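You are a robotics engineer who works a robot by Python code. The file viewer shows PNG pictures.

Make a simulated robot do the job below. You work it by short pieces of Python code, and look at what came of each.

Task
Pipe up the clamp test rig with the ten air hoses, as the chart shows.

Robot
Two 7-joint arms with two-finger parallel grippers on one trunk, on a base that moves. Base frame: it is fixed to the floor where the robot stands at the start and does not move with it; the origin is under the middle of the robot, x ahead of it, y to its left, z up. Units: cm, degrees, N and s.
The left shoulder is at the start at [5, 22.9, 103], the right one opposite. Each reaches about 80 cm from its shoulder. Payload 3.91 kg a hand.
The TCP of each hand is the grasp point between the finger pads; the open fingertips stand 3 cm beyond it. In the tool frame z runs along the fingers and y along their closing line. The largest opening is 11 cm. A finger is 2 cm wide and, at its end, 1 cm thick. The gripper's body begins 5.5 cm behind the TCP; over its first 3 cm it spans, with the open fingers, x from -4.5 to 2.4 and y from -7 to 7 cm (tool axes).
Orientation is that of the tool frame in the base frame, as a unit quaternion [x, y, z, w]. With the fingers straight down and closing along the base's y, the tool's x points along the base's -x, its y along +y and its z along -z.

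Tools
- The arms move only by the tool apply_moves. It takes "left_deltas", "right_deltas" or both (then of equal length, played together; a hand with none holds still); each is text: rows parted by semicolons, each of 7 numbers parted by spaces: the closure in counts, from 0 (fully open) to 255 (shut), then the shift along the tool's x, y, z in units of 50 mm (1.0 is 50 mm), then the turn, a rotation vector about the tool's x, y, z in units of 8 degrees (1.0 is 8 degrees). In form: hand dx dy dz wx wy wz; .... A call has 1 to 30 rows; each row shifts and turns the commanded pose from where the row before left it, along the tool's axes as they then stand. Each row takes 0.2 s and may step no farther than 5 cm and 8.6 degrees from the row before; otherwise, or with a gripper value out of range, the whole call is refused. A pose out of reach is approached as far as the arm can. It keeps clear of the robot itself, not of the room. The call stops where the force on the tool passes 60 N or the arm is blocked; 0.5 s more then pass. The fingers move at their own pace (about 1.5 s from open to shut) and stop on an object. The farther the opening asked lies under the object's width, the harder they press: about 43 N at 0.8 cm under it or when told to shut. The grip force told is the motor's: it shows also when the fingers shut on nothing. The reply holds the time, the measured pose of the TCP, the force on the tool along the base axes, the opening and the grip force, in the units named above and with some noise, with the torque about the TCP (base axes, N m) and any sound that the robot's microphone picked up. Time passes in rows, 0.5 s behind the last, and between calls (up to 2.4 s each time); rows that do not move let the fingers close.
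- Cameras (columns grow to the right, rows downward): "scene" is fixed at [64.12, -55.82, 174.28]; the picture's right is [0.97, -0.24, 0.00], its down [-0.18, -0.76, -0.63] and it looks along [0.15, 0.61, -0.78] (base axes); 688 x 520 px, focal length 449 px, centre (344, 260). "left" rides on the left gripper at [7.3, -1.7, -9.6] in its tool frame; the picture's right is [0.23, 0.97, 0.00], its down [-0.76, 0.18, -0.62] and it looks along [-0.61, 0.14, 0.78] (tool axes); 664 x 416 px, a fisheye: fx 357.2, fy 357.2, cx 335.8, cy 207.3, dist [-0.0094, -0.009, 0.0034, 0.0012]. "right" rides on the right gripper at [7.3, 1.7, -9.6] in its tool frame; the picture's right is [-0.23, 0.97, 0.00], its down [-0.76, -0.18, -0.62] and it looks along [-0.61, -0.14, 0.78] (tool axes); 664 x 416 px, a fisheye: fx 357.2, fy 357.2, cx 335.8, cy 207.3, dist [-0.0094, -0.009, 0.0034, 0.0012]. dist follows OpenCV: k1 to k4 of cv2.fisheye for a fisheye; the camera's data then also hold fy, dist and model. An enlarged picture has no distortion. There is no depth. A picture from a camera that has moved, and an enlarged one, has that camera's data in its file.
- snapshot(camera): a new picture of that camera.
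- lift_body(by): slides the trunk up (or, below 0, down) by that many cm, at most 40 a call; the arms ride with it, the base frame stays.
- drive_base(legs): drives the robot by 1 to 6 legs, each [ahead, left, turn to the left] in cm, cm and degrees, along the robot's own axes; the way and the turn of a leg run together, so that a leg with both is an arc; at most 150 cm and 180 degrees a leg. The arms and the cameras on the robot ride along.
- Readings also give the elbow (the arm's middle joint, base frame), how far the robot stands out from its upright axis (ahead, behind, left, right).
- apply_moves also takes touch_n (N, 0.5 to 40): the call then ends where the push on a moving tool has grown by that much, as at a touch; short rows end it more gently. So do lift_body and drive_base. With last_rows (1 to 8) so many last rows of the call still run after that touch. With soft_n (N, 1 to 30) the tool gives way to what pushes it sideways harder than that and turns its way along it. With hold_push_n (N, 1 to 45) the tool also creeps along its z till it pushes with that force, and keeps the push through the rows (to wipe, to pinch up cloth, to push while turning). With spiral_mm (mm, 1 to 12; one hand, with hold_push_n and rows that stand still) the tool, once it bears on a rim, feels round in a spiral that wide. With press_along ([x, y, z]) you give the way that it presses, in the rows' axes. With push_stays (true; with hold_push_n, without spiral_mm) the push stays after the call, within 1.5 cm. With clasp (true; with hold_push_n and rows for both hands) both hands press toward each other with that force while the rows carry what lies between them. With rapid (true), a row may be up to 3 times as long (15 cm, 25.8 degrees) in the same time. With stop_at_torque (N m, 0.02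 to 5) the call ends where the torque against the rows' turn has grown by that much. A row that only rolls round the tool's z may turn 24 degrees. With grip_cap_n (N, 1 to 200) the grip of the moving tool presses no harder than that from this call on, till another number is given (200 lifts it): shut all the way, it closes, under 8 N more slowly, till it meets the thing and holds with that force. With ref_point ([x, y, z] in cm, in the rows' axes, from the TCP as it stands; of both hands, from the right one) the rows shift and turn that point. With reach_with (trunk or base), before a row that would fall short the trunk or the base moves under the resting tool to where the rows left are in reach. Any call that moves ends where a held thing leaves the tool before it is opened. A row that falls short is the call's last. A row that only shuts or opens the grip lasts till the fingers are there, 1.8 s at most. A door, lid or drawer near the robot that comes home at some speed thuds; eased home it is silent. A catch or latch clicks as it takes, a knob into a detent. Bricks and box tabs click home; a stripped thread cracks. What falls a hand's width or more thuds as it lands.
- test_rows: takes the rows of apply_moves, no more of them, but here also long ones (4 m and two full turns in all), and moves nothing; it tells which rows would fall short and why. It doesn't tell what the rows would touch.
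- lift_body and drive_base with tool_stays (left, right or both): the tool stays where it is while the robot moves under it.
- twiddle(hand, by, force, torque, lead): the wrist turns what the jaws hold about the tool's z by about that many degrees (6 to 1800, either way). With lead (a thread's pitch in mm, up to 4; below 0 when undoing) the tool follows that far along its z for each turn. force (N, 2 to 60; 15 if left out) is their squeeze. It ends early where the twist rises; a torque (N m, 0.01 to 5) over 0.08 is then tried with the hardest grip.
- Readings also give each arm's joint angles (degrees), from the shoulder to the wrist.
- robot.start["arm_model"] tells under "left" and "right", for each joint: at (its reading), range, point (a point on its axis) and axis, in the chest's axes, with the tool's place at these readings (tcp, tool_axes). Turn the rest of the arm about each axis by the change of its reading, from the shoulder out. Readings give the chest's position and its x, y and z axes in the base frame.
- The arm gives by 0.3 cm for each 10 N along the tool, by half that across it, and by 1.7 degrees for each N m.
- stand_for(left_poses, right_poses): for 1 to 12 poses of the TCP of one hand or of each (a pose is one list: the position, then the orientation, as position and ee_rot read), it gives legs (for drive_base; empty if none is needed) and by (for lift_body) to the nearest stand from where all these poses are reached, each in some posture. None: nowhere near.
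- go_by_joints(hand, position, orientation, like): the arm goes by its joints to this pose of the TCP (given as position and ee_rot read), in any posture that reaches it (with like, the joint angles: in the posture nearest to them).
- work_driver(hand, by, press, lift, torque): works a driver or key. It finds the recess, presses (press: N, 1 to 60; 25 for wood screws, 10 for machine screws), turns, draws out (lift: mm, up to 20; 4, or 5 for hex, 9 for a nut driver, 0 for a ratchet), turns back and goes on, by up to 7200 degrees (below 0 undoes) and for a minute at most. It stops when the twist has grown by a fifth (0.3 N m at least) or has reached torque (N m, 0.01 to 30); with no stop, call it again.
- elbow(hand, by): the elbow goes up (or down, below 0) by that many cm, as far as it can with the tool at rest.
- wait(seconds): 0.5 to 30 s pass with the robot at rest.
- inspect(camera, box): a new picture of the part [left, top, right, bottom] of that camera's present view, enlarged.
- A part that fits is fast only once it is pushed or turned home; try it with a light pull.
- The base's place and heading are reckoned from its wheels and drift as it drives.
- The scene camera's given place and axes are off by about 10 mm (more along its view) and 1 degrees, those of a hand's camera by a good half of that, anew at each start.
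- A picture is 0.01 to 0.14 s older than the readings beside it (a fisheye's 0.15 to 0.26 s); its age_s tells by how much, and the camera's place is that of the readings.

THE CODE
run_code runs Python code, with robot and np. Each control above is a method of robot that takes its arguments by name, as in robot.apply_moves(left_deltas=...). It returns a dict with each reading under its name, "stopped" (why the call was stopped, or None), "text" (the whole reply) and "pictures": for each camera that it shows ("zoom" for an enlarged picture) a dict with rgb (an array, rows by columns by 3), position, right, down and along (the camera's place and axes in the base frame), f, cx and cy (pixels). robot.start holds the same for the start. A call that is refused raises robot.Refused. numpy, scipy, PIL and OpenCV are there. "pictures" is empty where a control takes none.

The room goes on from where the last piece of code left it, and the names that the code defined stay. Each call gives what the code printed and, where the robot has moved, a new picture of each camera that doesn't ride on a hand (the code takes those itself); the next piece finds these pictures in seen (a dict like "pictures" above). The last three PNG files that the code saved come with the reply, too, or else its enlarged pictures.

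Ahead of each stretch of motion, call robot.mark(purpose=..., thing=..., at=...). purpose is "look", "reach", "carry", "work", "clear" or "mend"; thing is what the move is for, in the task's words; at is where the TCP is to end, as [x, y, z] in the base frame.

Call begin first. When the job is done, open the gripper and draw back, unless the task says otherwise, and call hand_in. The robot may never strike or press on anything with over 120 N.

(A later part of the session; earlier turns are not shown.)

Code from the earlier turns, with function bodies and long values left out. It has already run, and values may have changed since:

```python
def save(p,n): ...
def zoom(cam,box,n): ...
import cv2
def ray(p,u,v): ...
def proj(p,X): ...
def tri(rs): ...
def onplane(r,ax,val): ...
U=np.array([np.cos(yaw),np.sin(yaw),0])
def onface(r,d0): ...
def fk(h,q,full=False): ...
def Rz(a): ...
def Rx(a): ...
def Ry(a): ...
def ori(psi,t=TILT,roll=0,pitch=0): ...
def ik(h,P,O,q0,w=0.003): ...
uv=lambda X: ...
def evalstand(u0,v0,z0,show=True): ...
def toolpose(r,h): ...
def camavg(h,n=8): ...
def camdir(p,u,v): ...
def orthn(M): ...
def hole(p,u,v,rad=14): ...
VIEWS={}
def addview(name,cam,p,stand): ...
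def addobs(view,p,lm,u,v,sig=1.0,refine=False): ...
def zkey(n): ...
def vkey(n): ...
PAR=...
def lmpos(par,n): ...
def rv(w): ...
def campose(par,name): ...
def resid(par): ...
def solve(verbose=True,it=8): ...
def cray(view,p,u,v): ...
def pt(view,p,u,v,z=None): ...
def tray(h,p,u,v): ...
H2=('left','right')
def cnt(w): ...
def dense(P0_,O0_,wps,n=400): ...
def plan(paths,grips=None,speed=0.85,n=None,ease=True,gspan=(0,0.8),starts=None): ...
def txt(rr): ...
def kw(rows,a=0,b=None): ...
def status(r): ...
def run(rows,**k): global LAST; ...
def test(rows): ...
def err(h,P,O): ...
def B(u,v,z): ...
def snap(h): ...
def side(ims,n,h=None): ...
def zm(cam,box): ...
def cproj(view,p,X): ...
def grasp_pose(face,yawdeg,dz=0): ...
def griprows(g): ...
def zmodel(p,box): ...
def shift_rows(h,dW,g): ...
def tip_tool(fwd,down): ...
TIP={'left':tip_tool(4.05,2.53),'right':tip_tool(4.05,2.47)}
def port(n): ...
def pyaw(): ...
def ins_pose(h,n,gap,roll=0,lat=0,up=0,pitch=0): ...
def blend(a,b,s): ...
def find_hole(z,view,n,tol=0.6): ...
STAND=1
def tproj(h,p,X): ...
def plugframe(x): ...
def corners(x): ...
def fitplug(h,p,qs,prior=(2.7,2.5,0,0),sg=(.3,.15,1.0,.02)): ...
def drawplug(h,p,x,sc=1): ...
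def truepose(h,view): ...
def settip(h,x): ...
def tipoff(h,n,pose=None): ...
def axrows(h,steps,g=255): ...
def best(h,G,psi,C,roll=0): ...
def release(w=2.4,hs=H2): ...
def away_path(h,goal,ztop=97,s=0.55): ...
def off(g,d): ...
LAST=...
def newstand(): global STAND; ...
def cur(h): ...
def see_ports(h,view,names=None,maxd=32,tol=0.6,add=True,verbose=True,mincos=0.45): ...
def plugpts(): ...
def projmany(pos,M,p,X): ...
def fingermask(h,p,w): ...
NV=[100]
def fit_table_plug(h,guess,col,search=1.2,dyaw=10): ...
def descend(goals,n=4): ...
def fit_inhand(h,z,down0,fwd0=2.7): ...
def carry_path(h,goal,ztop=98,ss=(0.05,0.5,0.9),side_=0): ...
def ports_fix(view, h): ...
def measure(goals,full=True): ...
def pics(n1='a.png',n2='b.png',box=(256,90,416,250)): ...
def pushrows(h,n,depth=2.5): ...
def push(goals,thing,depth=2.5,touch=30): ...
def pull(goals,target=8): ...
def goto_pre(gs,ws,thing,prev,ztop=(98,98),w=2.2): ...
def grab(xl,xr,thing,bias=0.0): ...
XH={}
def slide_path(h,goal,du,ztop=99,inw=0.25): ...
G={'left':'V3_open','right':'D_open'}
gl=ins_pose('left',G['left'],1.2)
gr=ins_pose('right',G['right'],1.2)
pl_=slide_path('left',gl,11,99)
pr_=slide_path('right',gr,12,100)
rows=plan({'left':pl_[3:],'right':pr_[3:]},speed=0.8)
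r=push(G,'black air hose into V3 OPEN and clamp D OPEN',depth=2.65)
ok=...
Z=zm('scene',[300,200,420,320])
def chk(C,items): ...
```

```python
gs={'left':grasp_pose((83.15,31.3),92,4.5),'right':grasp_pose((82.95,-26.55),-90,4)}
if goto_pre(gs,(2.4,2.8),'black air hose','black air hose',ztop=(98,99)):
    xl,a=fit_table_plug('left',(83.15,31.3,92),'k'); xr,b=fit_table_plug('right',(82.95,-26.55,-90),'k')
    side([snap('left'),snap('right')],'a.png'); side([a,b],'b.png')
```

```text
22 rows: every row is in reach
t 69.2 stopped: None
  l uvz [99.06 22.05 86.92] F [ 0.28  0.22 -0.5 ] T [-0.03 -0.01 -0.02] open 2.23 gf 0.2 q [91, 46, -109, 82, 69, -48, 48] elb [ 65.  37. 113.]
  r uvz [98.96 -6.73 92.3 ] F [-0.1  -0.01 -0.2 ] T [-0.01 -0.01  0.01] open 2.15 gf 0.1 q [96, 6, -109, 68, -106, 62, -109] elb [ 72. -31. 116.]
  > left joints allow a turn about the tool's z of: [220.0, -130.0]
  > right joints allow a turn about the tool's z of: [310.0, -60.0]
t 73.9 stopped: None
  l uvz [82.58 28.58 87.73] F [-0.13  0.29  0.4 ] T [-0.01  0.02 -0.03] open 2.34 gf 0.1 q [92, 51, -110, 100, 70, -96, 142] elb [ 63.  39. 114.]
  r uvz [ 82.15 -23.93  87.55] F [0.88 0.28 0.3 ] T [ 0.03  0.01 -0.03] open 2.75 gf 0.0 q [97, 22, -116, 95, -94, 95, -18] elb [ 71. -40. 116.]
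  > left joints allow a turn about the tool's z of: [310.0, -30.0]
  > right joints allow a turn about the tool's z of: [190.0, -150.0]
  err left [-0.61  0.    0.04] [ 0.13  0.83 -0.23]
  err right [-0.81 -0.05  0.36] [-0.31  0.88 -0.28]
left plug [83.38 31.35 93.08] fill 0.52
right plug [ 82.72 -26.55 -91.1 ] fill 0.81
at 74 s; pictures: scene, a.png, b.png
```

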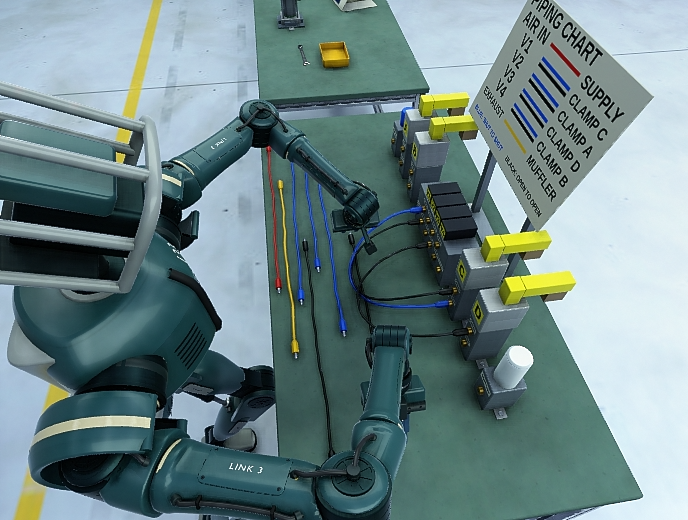

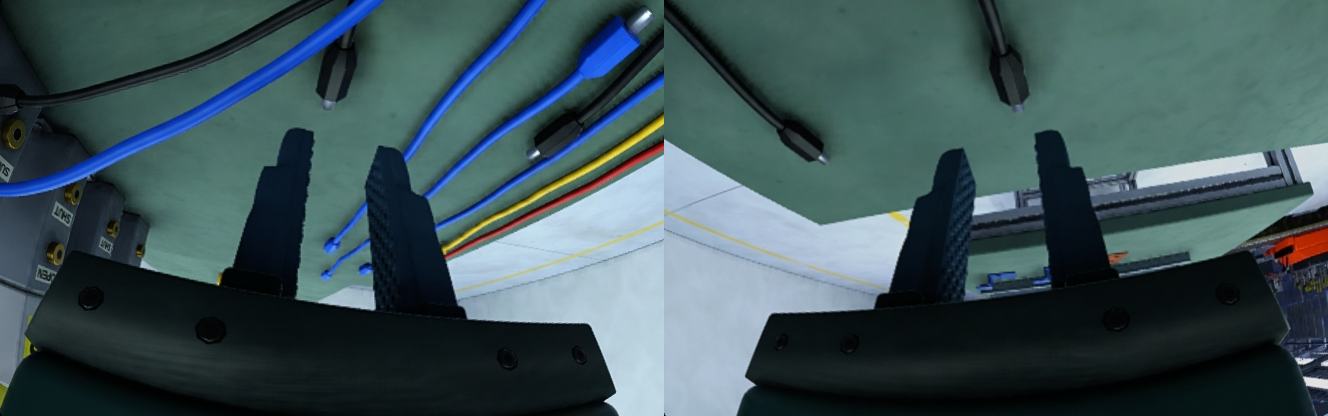

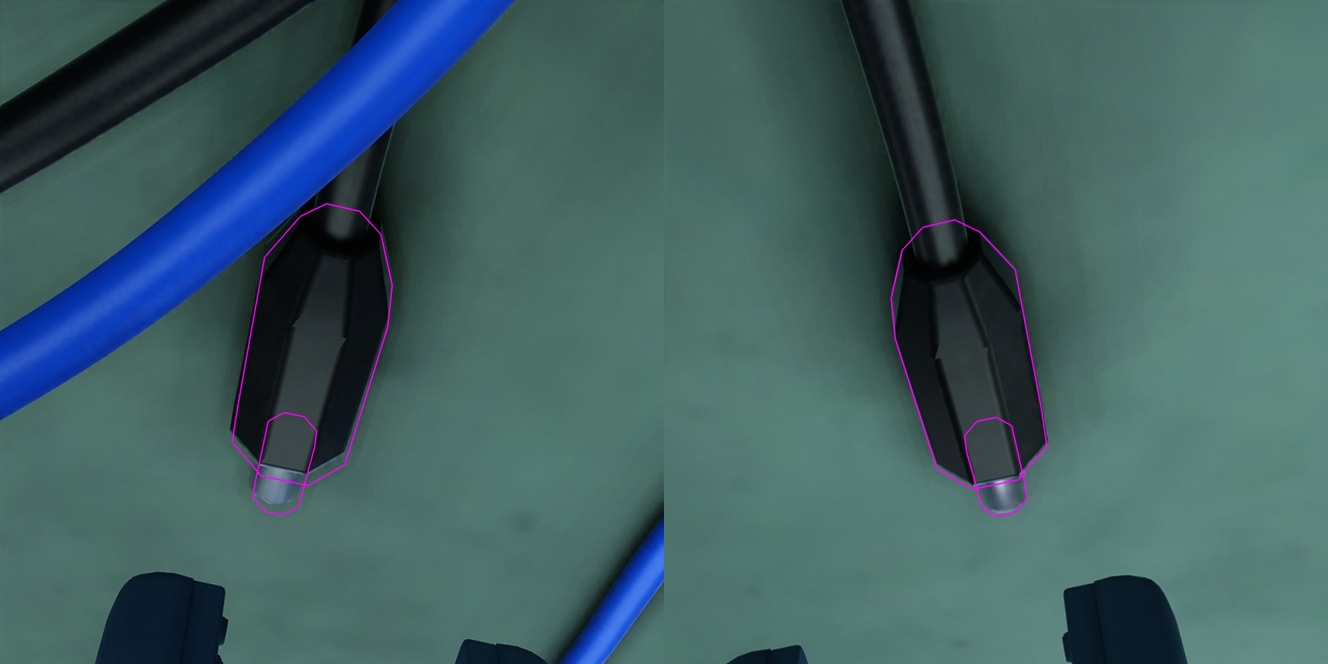

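```python
xl=xl+[0.03,-0.22,-0.8]; xr=xr+[0,0.08,0]
ok=grab(xl,xr,'black air hose')
G={'left':'B_open','right':'V4_open'}
dB=B(2,21,0)
gl=ins_pose('left',G['left'],1.2); gr=ins_pose('right',G['right'],1.2)
def hover(g,dB,z=100,back=6):
    P=g[0]-dB-U*back; P[2]=z; return P,g[1]
pl_=slide_path('left',hover(gl,dB,101),10,99); pr_=slide_path('right',hover(gr,dB,98),10,98)
pl_=pl_[:3]+pl_[4:]; pr_=pr_[:3]+pr_[4:]
for a,b in zip(pl_,pr_): print(uv(a[0]),uv(b[0]))
rows=plan({'left':pl_,'right':pr_},speed=0.8); t=test(rows)
```

```text
t 76.4 stopped: None
  l uvz [83.52 28.28 83.14] F [-0.32  0.17 -0.6 ] T [0.03 0.01 0.02] open 2.34 gf 0.0 q [89, 48, -112, 95, 69, -91, 144] elb [ 64.  38. 112.]
  r uvz [ 82.83 -23.78  83.15] F [-1.68 -0.34  0.1 ] T [-0.01 -0.01  0.01] open 2.75 gf 0.0 q [92, 20, -118, 90, -97, 91, -18] elb [ 72. -39. 113.]
  > left joints allow a turn about the tool's z of: [320.0, -30.0]
  > right joints allow a turn about the tool's z of: [190.0, -150.0]
  err left [ 0.06 -0.13 -0.05] [-0.02  0.36 -0.04]
  err right [ 0.06  0.01 -0.04] [0.03 0.22 0.16]
t 77.1 stopped: None
  l uvz [83.5  28.28 83.15] F [-0.59 -0.15  0.1 ] T [0.   0.   0.03] open 1.35 gf 42.7 q [89, 48, -112, 95, 68, -91, 144] elb [ 64.  38. 112.]
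  r uvz [ 82.84 -23.78  83.14] F [-0.12  0.19  0.3 ] T [ 0.   -0.01 -0.01] open 1.34 gf 42.6 q [92, 20, -118, 90, -97, 91, -18] elb [ 72. -39. 113.]
  > left joints allow a turn about the tool's z of: [320.0, -30.0]
  > right joints allow a turn about the tool's z of: [190.0, -150.0]
left in hand [3.09 2.51 0.   0.  ] prior down 2.43
right in hand [2.89 2.45 0.   0.  ] prior down 2.43
[82.06 28.2  86.45] [ 81.33 -23.66  86.44]
[73.56 28.05 89.65] [ 72.83 -23.51  89.64]
[77.32 26.15 99.  ] [ 76.91 -14.98  98.  ]
[ 88.47  23.54 101.  ] [88.5 -3.2 98. ]
26 rows: every row is in reach
at 77 s; pictures: scene, b.png
```

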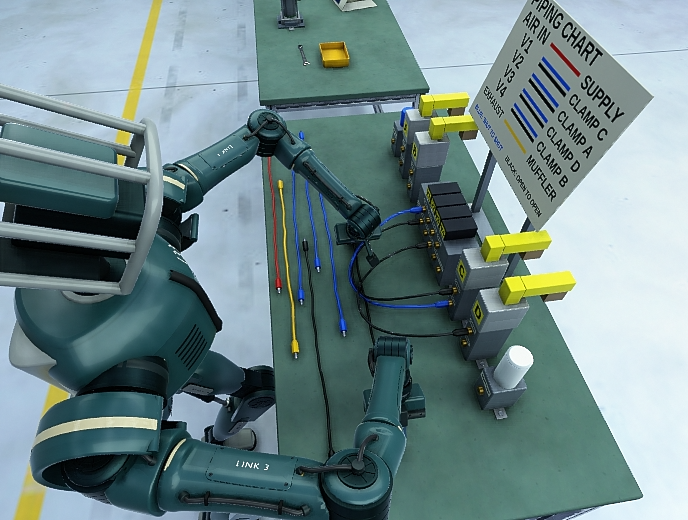

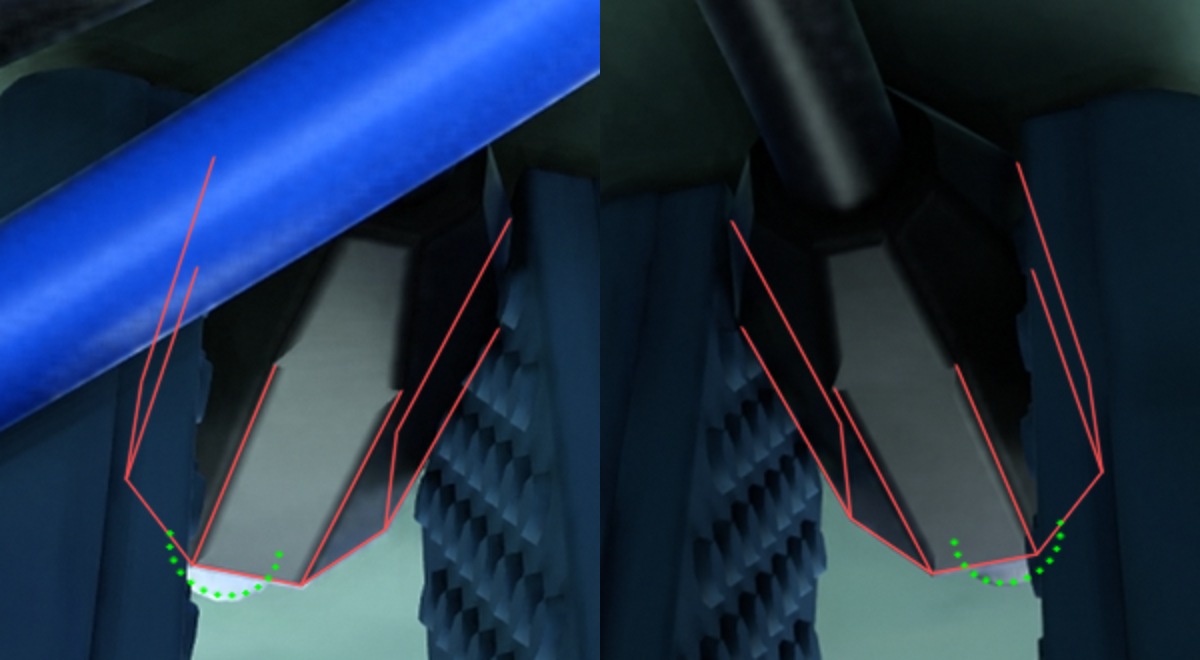

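```python
robot.mark(purpose='carry',thing='black air hose',at=list(pl_[-1][0]))
r=run(rows); err('left',*pl_[-1]); err('right',*pr_[-1])
side([zm('scene',[280,170,480,370])],'a.png'); side([snap('left'),snap('right')],'b.png')
```

```text
t 82.7 stopped: None
  l uvz [ 88.46  23.73 101.04] F [-0.13  0.39  0.3 ] T [-0.02 -0.03  0.01] open 1.35 gf 43.3 q [106, 65, -102, 110, 76, -70, 48] elb [ 56.  44. 117.]
  r uvz [88.28 -3.21 98.13] F [-0.08  0.9   0.3 ] T [-0.02 -0.01 -0.01] open 1.34 gf 42.5 q [106, 7, -106, 91, -105, 73, -91] elb [ 72. -32. 121.]
  > left joints allow a turn about the tool's z of: [220.0, -120.0]
  > right joints allow a turn about the tool's z of: [300.0, -80.0]
  err left [0.04 0.21 0.04] [-0.26  0.3  -0.1 ]
  err right [-0.2   0.    0.13] [ 0.18 -0.29  0.13]
at 83 s; pictures: scene, a.png, b.png
```

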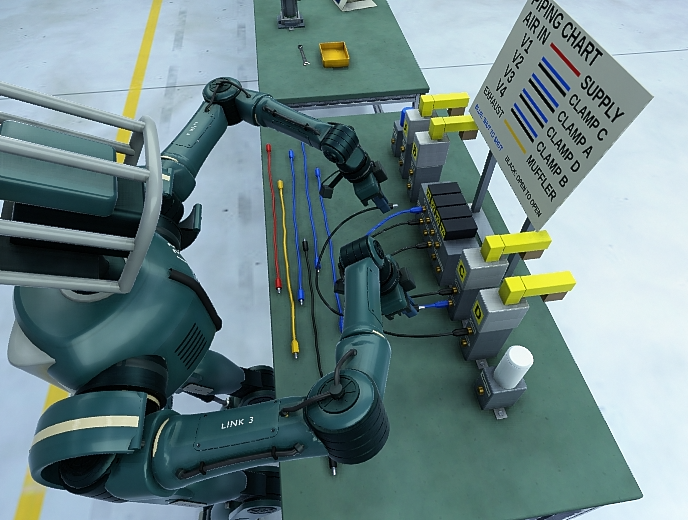

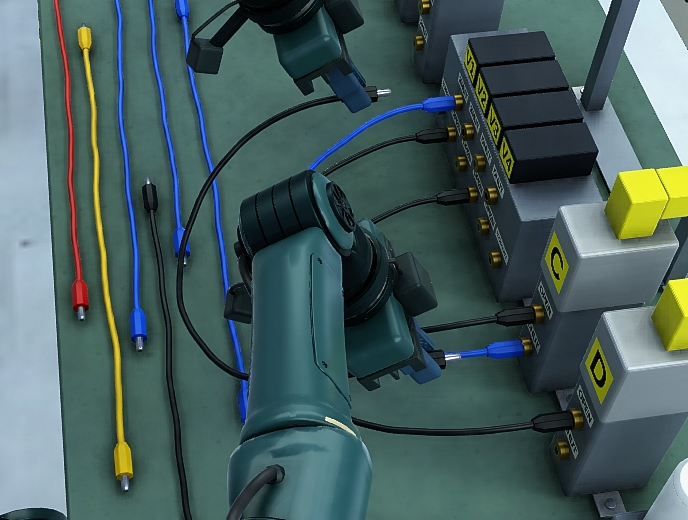

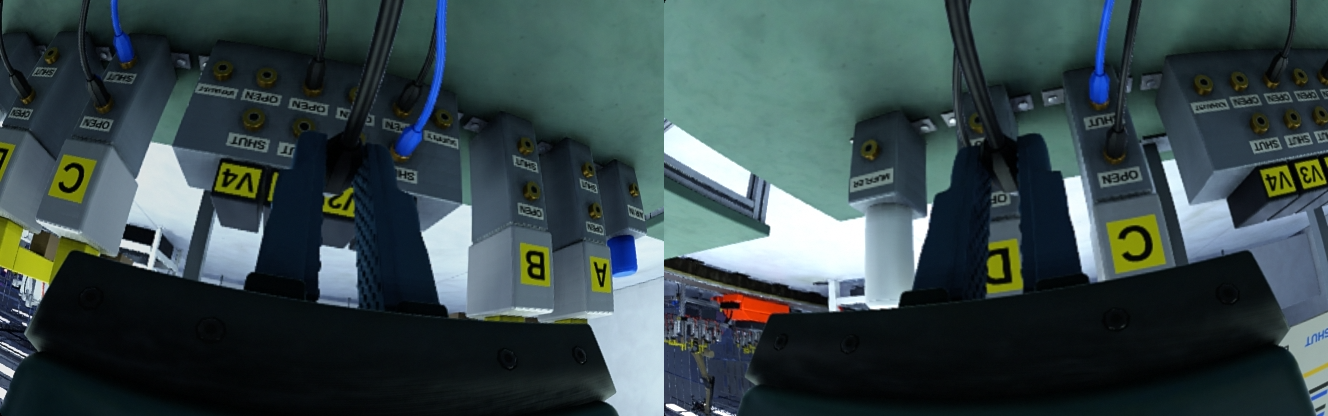

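```python
def drive(a,l):
    global LAST
    r=robot.drive_base(legs=[[a,l,0]]); LAST=r; status(r); print(r['robot x, y, heading']); newstand(); return r
def register(tol=1.0,maxd=34):
    for h in H2:
        NV[0]+=1; p,g,pa=see_ports(h,h[0].upper()+str(NV[0]),verbose=False,tol=tol,maxd=maxd); print(h,g)
    solve(False,it=5); print('stand',PAR['s_%d'%STAND])
def down_path(h,goal):
    a=cur(h); P=goal[0]-U*1.8; P[2]=goal[0][2]+0.45*(a[0][2]-goal[0][2]); return [(P,goal[1]),goal]
robot.mark(purpose='carry',thing='black air hose',at=list(gl[0]))
r=drive(2,21)
if not r['stopped']:
    register()
    gl=ins_pose('left',G['left'],1.2); gr=ins_pose('right',G['right'],1.2)
    rows=plan({'left':down_path('left',gl),'right':down_path('right',gr)},n=7,speed=0.7); t=test(rows)
    if 'every row' in t['text']:
        r=run(rows); err('left',*gl); err('right',*gr); measure(G); z=pics()
```

```text
t 85.2 stopped: None
  l uvz [ 90.47  44.7  101.06] F [0.2  0.02 0.3 ] T [ 0.04 -0.03 -0.02] open 1.35 gf 42.6 q [106, 65, -102, 110, 76, -70, 48] elb [ 58.  64. 117.]
  r uvz [90.5  17.85 98.11] F [ 0.07 -0.8  -0.6 ] T [ 0.   -0.02 -0.02] open 1.34 gf 42.8 q [106, 7, -106, 91, -105, 73, -91] elb [ 74. -11. 121.]
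[40.02, 10.65, -4.4]
left ['A_open', 'A_shut', 'B_open', 'B_shut', 'supply', 'V2_shut']
right ['V2_shut', 'V3_shut', 'V2_open', 'V4_open', 'exh']
stand [ 0.04  0.19 -0.11]
7 rows: every row is in reach
t 87.2 stopped: None
  l uvz [96.35 44.53 92.22] F [ 0.71 -0.04  0.1 ] T [-0.01  0.02 -0.01] open 1.35 gf 43.1 q [94, 56, -104, 96, 69, -57, 48] elb [ 63.  62. 115.]
  r uvz [96.44 17.89 86.98] F [-0.81  0.03  0.7 ] T [0.01 0.   0.03] open 1.34 gf 43.0 q [92, 2, -113, 73, -113, 61, -96] elb [ 75.  -7. 114.]
  > left joints allow a turn about the tool's z of: [220.0, -130.0]
  > right joints allow a turn about the tool's z of: [300.0, -80.0]
  err left [-0.05  0.09 -0.05] [-0.3  -0.06  0.09]
  err right [-0.03  0.18  0.06] [ 0.1  -0.29 -0.04]
left sees ['airin', 'A_open', 'A_shut', 'B_shut', 'supply', 'V2_shut', 'V2_open']
right sees ['supply', 'V2_shut', 'V3_shut', 'V2_open']
left B_open tip off [-1.1  -0.11 -0.08] reading [-1.24  0.03 -0.04] axis [-0.06  0.13] res 0.3
right V4_open tip off [-1.09  0.05 -0.04] reading [-1.19  0.13  0.09] axis [0.06 0.32] res 0.2
at 87 s; pictures: scene, a.png, b.png
```

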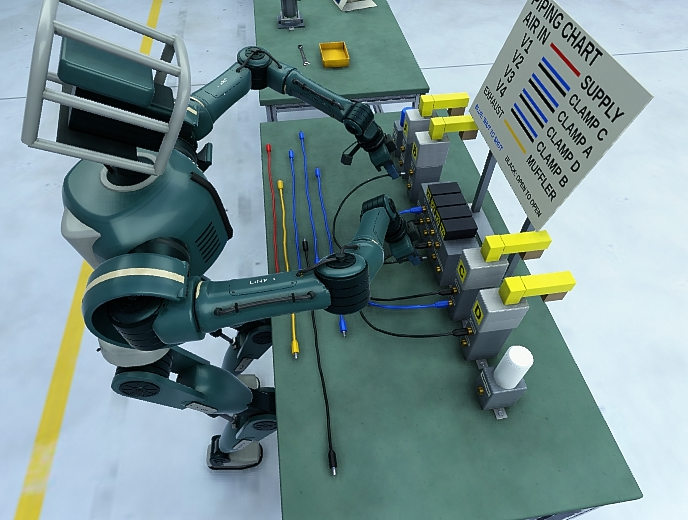

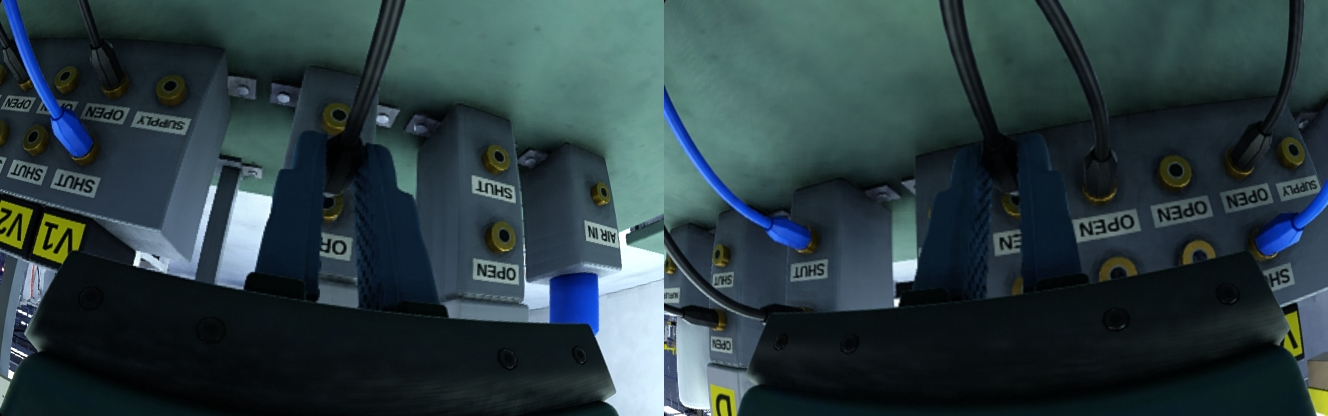

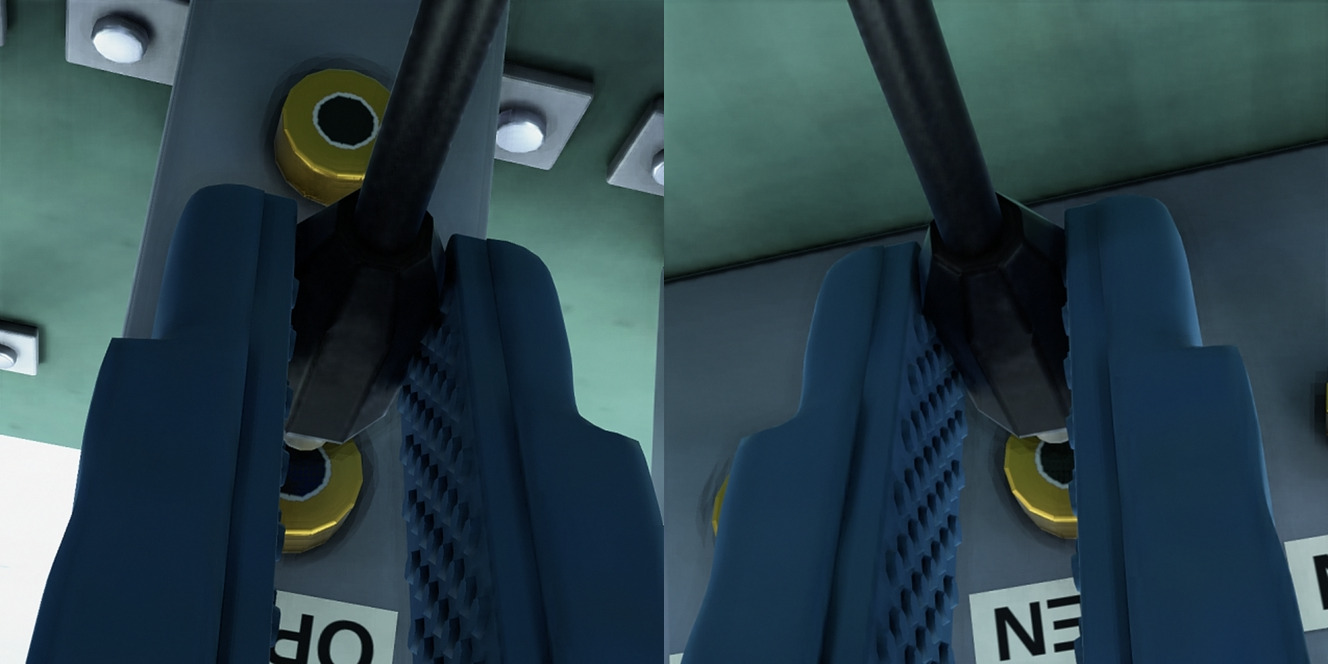

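```python
def seat(G,thing,depth=2.6):
    r=push(G,thing,depth=depth); ok=False
    if r['text'].count('snap')==2: ok=pull(G,8)
    side([zm(h,(286,130,386,230)) for h in H2],'c.png'); print('seated',ok); return ok
def nextpick(gl,gr,col,thing,prev,ws=(2.5,2.5),ztop=(98,98),dz=(4,4),w=2.2):
    global xl,xr
    gs={'left':grasp_pose(gl[:2],gl[2],dz[0]),'right':grasp_pose(gr[:2],gr[2],dz[1])}
    if goto_pre(gs,ws,thing,prev,ztop=ztop,w=w):
        xl,a=fit_table_plug('left',gl,col); xr,b=fit_table_plug('right',gr,col)
        side([snap('left'),snap('right')],'a.png'); side([a,b],'b.png')
if seat(G,'black air hose into clamp B OPEN and V4 OPEN'):
    nextpick((77.44,60.0,90),(76.9,2.0,-90),'b','blue air hose','black air hose',ztop=(99,98))
```

```text
t 89.3 stopped: None
  l uvz [99.03 44.55 92.3 ] F [-23.32   0.41   0.7 ] T [-0.    0.4  -0.02] open 1.35 gf 42.7 q [93, 51, -103, 86, 74, -57, 42] elb [ 65.  60. 114.]
  r uvz [98.94 17.74 86.93] F [-18.09  -4.46  -0.2 ] T [-0.09  0.32 -0.09] open 1.34 gf 42.8 q [90, -1, -112, 62, -108, 60, -106] elb [ 75.  -6. 113.]
  > left joints allow a turn about the tool's z of: [210.0, -130.0]
  > right joints allow a turn about the tool's z of: [300.0, -60.0]
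  > heard: snap, snap
left tip [ 1.38  0.05 -0.06]
right tip [ 1.25 -0.03 -0.06]
t 90.5 stopped: None
  l uvz [98.98 44.58 92.12] F [10.07  0.76 -2.6 ] T [ 0.02 -0.12  0.01] open 1.35 gf 42.3 q [93, 53, -103, 90, 71, -56, 45] elb [ 64.  61. 114.]
  r uvz [98.95 17.74 86.85] F [7.38 2.94 0.6 ] T [ 0.05 -0.17  0.09] open 1.34 gf 42.9 q [91, 0, -113, 66, -111, 60, -102] elb [ 75.  -7. 113.]
  > left joints allow a turn about the tool's z of: [220.0, -130.0]
  > right joints allow a turn about the tool's z of: [300.0, -70.0]
left tip [ 1.42  0.07 -0.1 ] pull 10.1
right tip [ 1.32 -0.   -0.03] pull 7.4
seated True
22 rows: every row is in reach
t 92.3 stopped: None
  l uvz [98.98 44.59 92.14] F [ 0.35 -0.57  0.  ] T [-0.01 -0.02  0.  ] open 2.28 gf 0.2 q [93, 53, -103, 89, 71, -56, 44] elb [ 64.  61. 114.]
  r uvz [98.94 17.76 86.85] F [0.65 0.56 0.5 ] T [-0.03  0.01  0.  ] open 2.27 gf 0.1 q [91, 0, -112, 65, -111, 59, -103] elb [ 75.  -7. 113.]
  > left joints allow a turn about the tool's z of: [220.0, -130.0]
  > right joints allow a turn about the tool's z of: [300.0, -70.0]
t 97.2 stopped: None
  l uvz [76.6  57.22 87.53] F [-0.14 -0.71 -0.7 ] T [-0.02 -0.01 -0.03] open 2.43 gf 0.0 q [90, 73, -108, 116, 61, -96, 136] elb [ 55.  66. 113.]
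  r uvz [76.57  4.56 87.53] F [ 0.35 -0.57  0.6 ] T [0.01 0.   0.01] open 2.45 gf 0.2 q [95, 12, -113, 103, -90, 97, 0] elb [ 74. -13. 116.]
  > left joints allow a turn about the tool's z of: [310.0, -30.0]
  > right joints allow a turn about the tool's z of: [170.0, -170.0]
  err left [-0.74 -0.02  0.34] [0.34 0.41 0.24]
  err right [-0.29 -0.08  0.34] [-0.29  0.37 -0.3 ]
left plug [77.37 59.88 89.26] fill 1.01
right plug [ 76.89   2.22 -90.12] fill 1.01
at 97 s; pictures: scene, c.png, a.png, b.png
```

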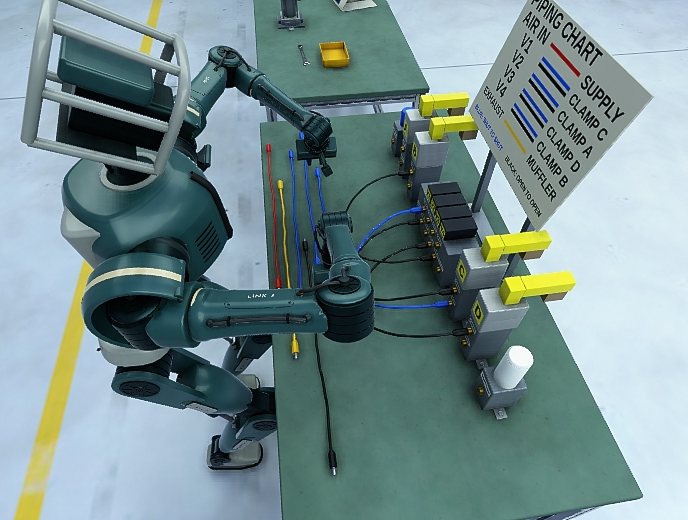

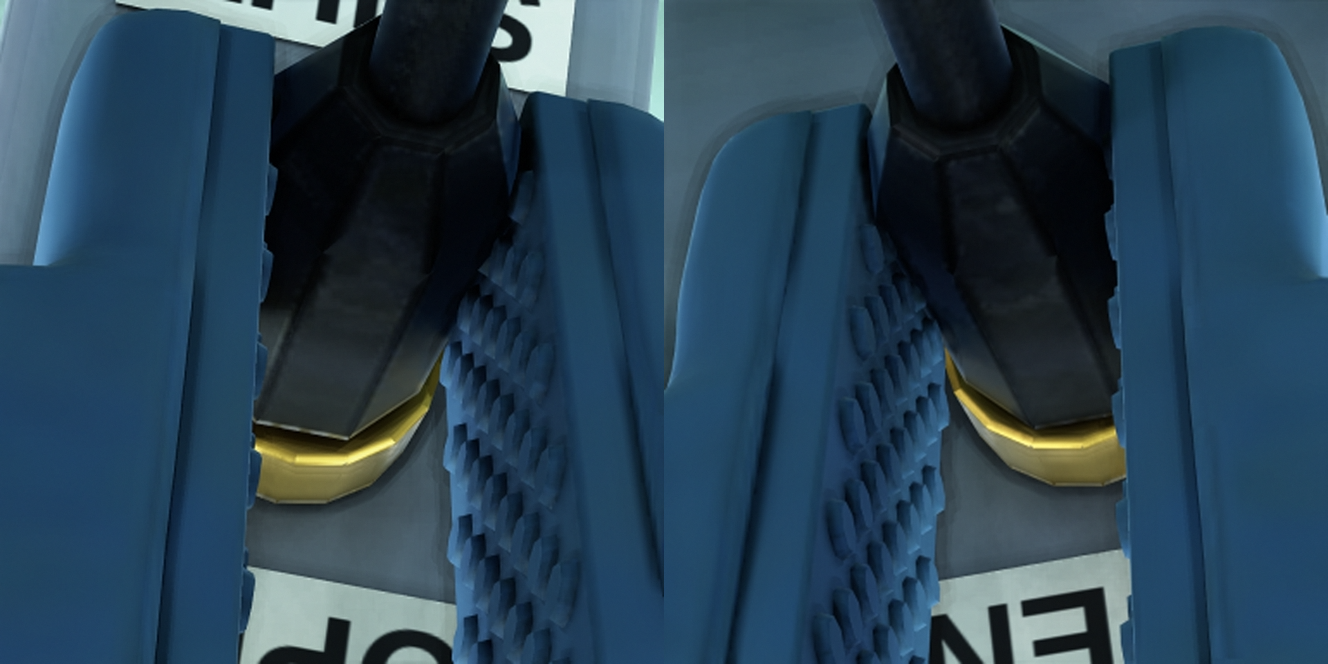

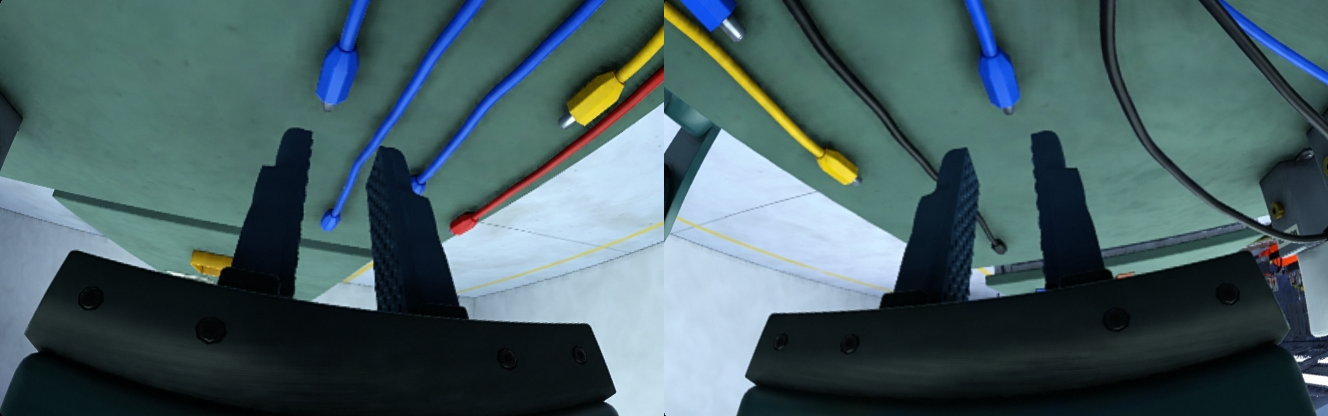

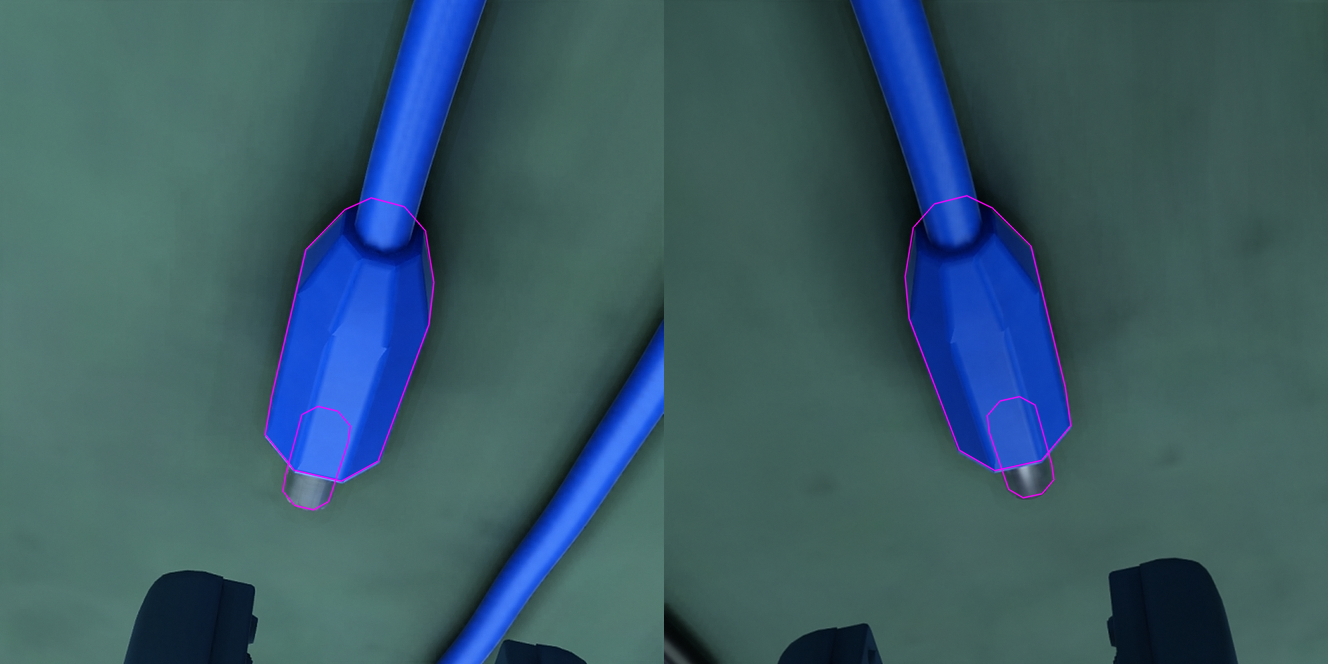

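```python
def carry(G,rolls,sides,thing,ztop=(99,99),lats=(0,0)):
    gs={h:ins_pose(h,G[h],1.2,roll=ro,lat=la) for h,ro,la in zip(H2,rolls,lats)}
    ps={h:carry_path(h,gs[h],z,side_=s) for h,s,z in zip(H2,sides,ztop)}
    for a,b in zip(ps['left'],ps['right']): print(uv(a[0]),uv(b[0]))
    rows=plan(ps,speed=0.8); t=test(rows)
    if 'every row' not in t['text']: return False
    robot.mark(purpose='carry',thing=thing,at=list(gs['left'][0]))
    r=run(rows)
    for h in H2: err(h,*gs[h])
    measure(G); side([snap('left'),snap('right')],'a.png'); side([zm(h,(256,90,416,250)) for h in H2],'c.png')
    return not r['stopped']
if grab(xl,xr,'blue air hose'):
    G={'left':'B_shut','right':'V4_shut'}
    carry(G,(-36,0),(3.5,0),'blue air hose',ztop=(99,101),lats=(0.3,0))
```

```text
t 99.3 stopped: None
  l uvz [77.25 57.14 83.3 ] F [-1.06 -0.49 -0.5 ] T [ 0.02  0.04 -0.03] open 2.43 gf 0.2 q [84, 70, -110, 112, 57, -90, 138] elb [ 56.  66. 112.]
  r uvz [76.82  4.82 83.16] F [-0.16 -0.52 -0.1 ] T [0. 0. 0.] open 2.45 gf 0.0 q [91, 10, -117, 99, -94, 94, 0] elb [ 74. -12. 113.]
  > left joints allow a turn about the tool's z of: [310.0, -30.0]
  > right joints allow a turn about the tool's z of: [170.0, -170.0]
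  err left [0.01 0.02 0.11] [ 0.03  0.18 -0.09]
  err right [-0.04 -0.04 -0.03] [-0.1   0.02  0.33]
t 99.8 stopped: None
  l uvz [77.24 57.13 83.29] F [-0.36 -0.43  0.1 ] T [-0.    0.01  0.02] open 1.35 gf 43.4 q [84, 70, -110, 112, 57, -89, 138] elb [ 56.  66. 112.]
  r uvz [76.82  4.81 83.15] F [ 0.17  0.42 -0.4 ] T [-0.    0.01  0.02] open 1.33 gf 42.6 q [91, 10, -117, 99, -94, 94, 0] elb [ 75. -13. 113.]
  > left joints allow a turn about the tool's z of: [310.0, -30.0]
  > right joints allow a turn about the tool's z of: [170.0, -170.0]
left in hand [2.88 2.56 0.   0.  ] prior down 2.53
right in hand [2.82 2.42 0.   0.  ] prior down 2.44
[78.31 56.65 90.29] [77.84  5.52 90.15]
[87.02 51.77 99.  ] [ 86.71  11.34 101.  ]
[94.76 50.93 91.53] [94.6  16.51 96.57]
[96.69 46.34 86.53] [96.57 17.8  91.57]
21 rows: every row is in reach
t 104.4 stopped: None
  l uvz [96.64 46.21 86.53] F [ 0.36  0.53 -0.2 ] T [ 0.03  0.   -0.01] open 1.35 gf 43.2 q [76, 62, -94, 81, 120, -34, 7] elb [ 59.  64. 109.]
  r uvz [96.51 17.85 91.46] F [ 0.48 -0.86 -1.1 ] T [0.04 0.05 0.01] open 1.33 gf 43.2 q [98, 3, -111, 75, -109, 64, -99] elb [ 75.  -8. 117.]
  > left joints allow a turn about the tool's z of: [180.0, -190.0]
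  > right joints allow a turn about the tool's z of: [300.0, -70.0]
  err left [ 0.03 -0.09 -0.  ] [-0.46 -0.2   0.15]
  err right [-0.01  0.08 -0.11] [ 0.04 -0.3   0.22]
left sees ['supply', 'V3_shut', 'V2_open']
right sees ['supply', 'V2_shut', 'V3_shut', 'V2_open', 'exh']
left B_shut tip off [-1.08  0.11  0.04] reading [-1.15  0.16  0.06] axis [0.12 0.27] res 0.2
right V4_shut tip off [-1.07  0.03  0.11] reading [-1.19  0.06 -0.05] axis [0.02 0.49] res 0.4
at 104 s; pictures: scene, b.png, a.png, c.png
```

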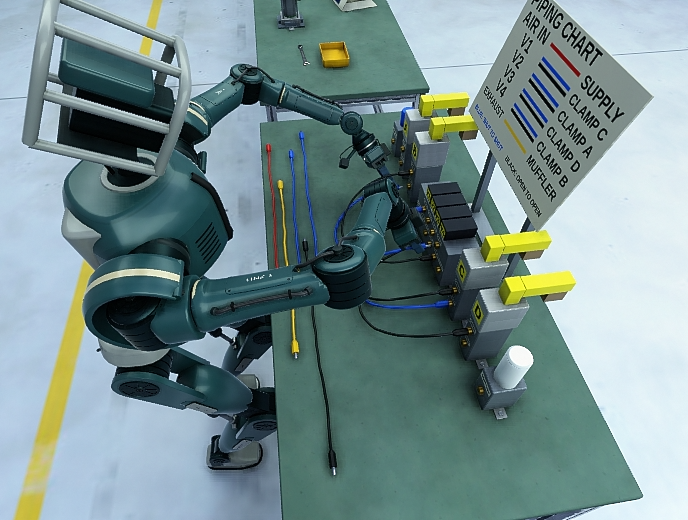

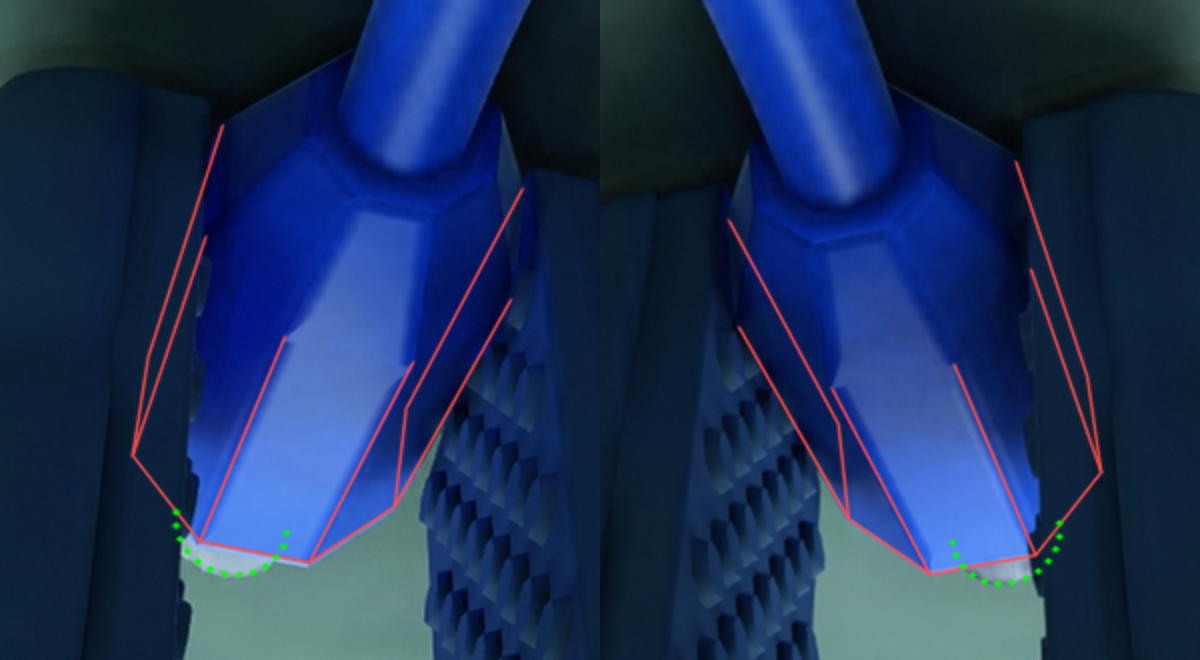

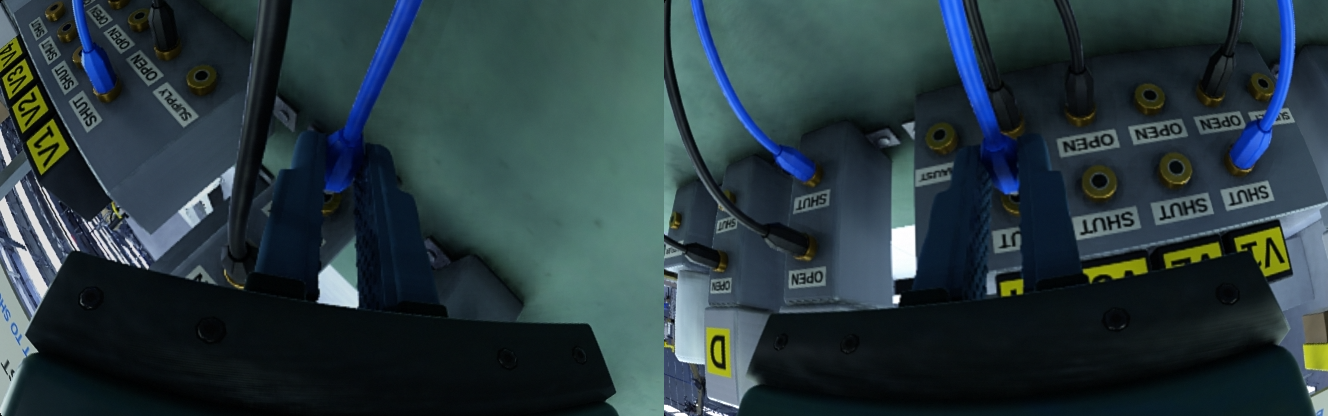

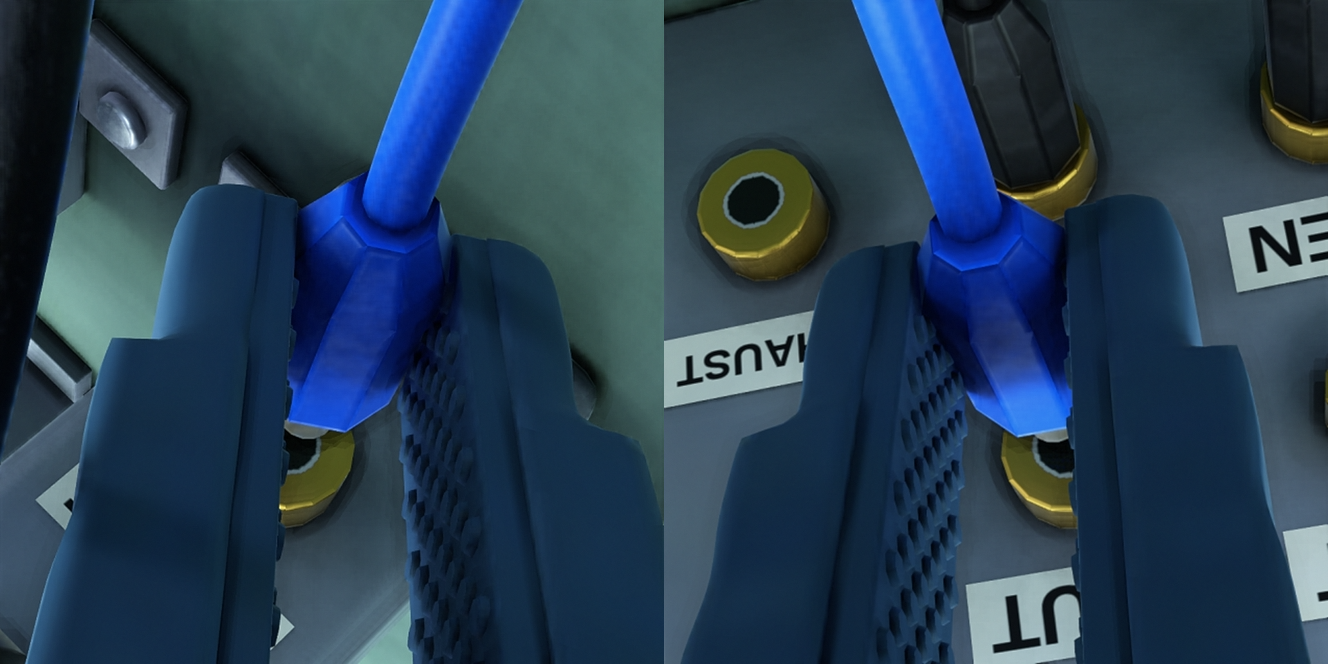

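```python
if seat(G,'blue air hose into clamp B SHUT and V4 SHUT'):
    nextpick((65.53,56.1,90),(65.29,-1.9,-90),'y','yellow air hose','blue air hose',ws=(2.3,2.6),ztop=(98,99),w=2.1)
```

```text
t 106.6 stopped: stopped in row 8 (right hand): the force on the tool changed by as much as was asked; the commanded pose now lies on the row's line, as far along as the tool got
  l uvz [98.77 46.12 86.41] F [-4.09 -1.45  1.7 ] T [-0.01  0.03 -0.1 ] open 1.35 gf 43.3 q [75, 58, -92, 74, 122, -37, 5] elb [ 61.  63. 108.]
  r uvz [97.65 18.03 91.27] F [-5.74 -0.89  0.6 ] T [-0.04  0.1  -0.08] open 1.33 gf 43.0 q [96, 1, -110, 68, -105, 65, -105] elb [ 75.  -7. 116.]
  > left joints allow a turn about the tool's z of: [180.0, -190.0]
  > right joints allow a turn about the tool's z of: [300.0, -60.0]
  > stopped in row 8 (right hand): the force on the tool changed by as much as was asked; the commanded pose now lies on the row's line, as far along as the tool got
left tip [ 0.96  0.05 -0.1 ]
right tip [-0.17  0.22 -0.44]
seated False
at 107 s; pictures: scene, c.png
```

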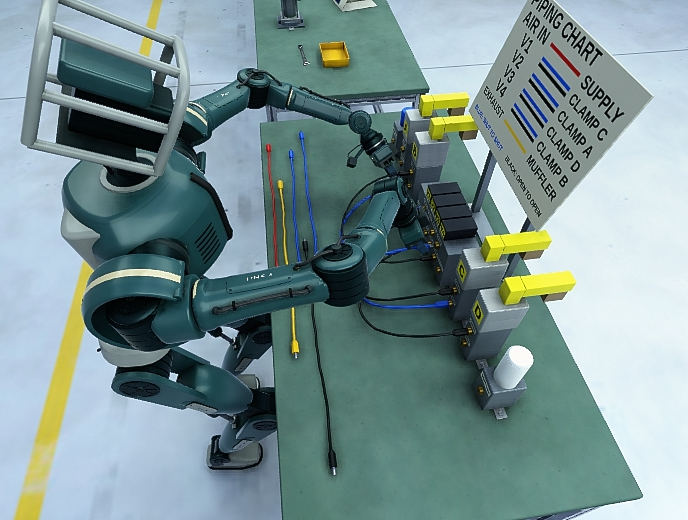

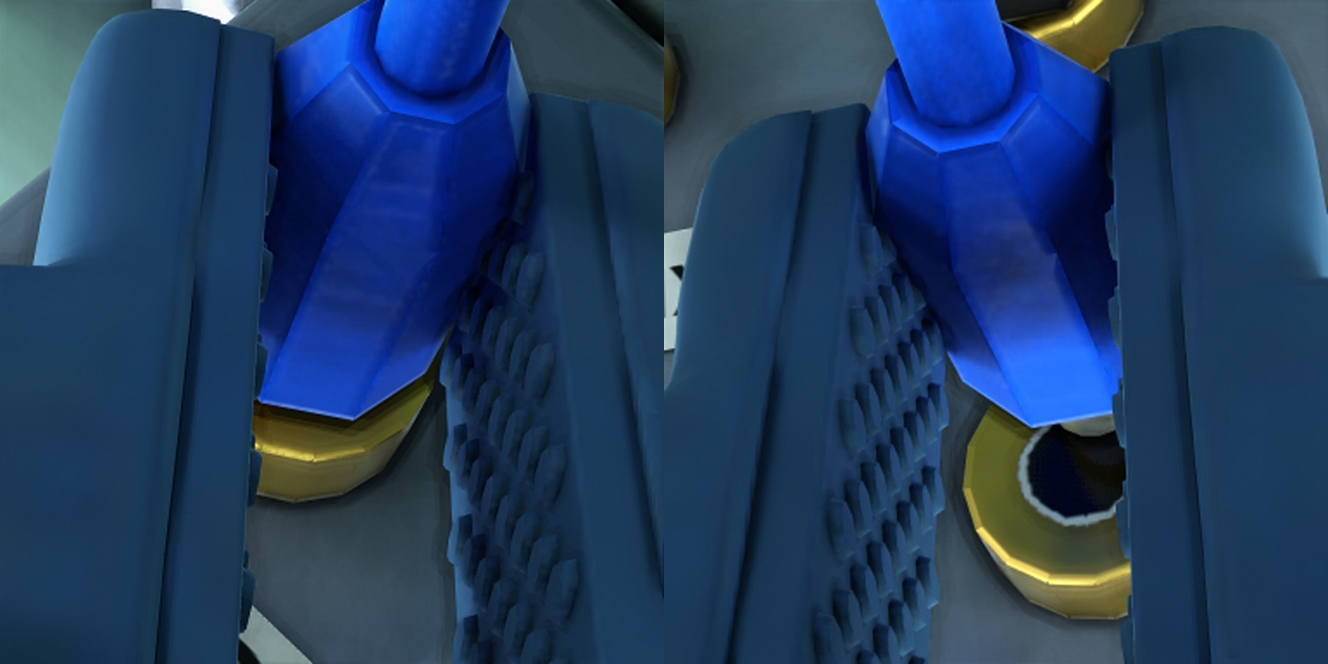

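```python
measure(G,full=False)
z=zm('right',[256,90,416,250]); old=TIP['right'].copy(); x,a=fit_inhand('right',z,XH['right'][1],XH['right'][0]); print(XH['right'])
TIP['right']=old
im=drawplug('right',z,XH['right']); v=[k for k in VIEWS if k[0]=='R'][-1]
for t in np.radians(np.arange(0,360,15)):
    q=cproj(v,z,port('V4_shut')+Rz(pyaw())@np.array([0,np.cos(t),np.sin(t)])*0.433); cv2.circle(im,(int(q[0]*16),int(q[1]*16)),12,(255,0,255),-1,cv2.LINE_AA,4)
side([cv2.resize(im[230:580,220:500],None,fx=2.5,fy=2.5)],'a.png')
```

```text
left sees ['supply']
right sees ['supply', 'V2_shut', 'V3_shut', 'V2_open', 'exh']
left B_shut tip off [ 1.02 -0.03 -0.03] reading [ 0.96  0.05 -0.1 ] axis [-0.41 -0.12] res 0.0
right V4_shut tip off [ 0.08  0.17 -0.54] reading [-0.17  0.22 -0.44] axis [-0.15 -2.36] res 0.2
right in hand [2.69 2.36 0.   0.  ] prior down 2.42
[2.82 2.42 0.   0.  ]
at 107 s; pictures: a.png
```

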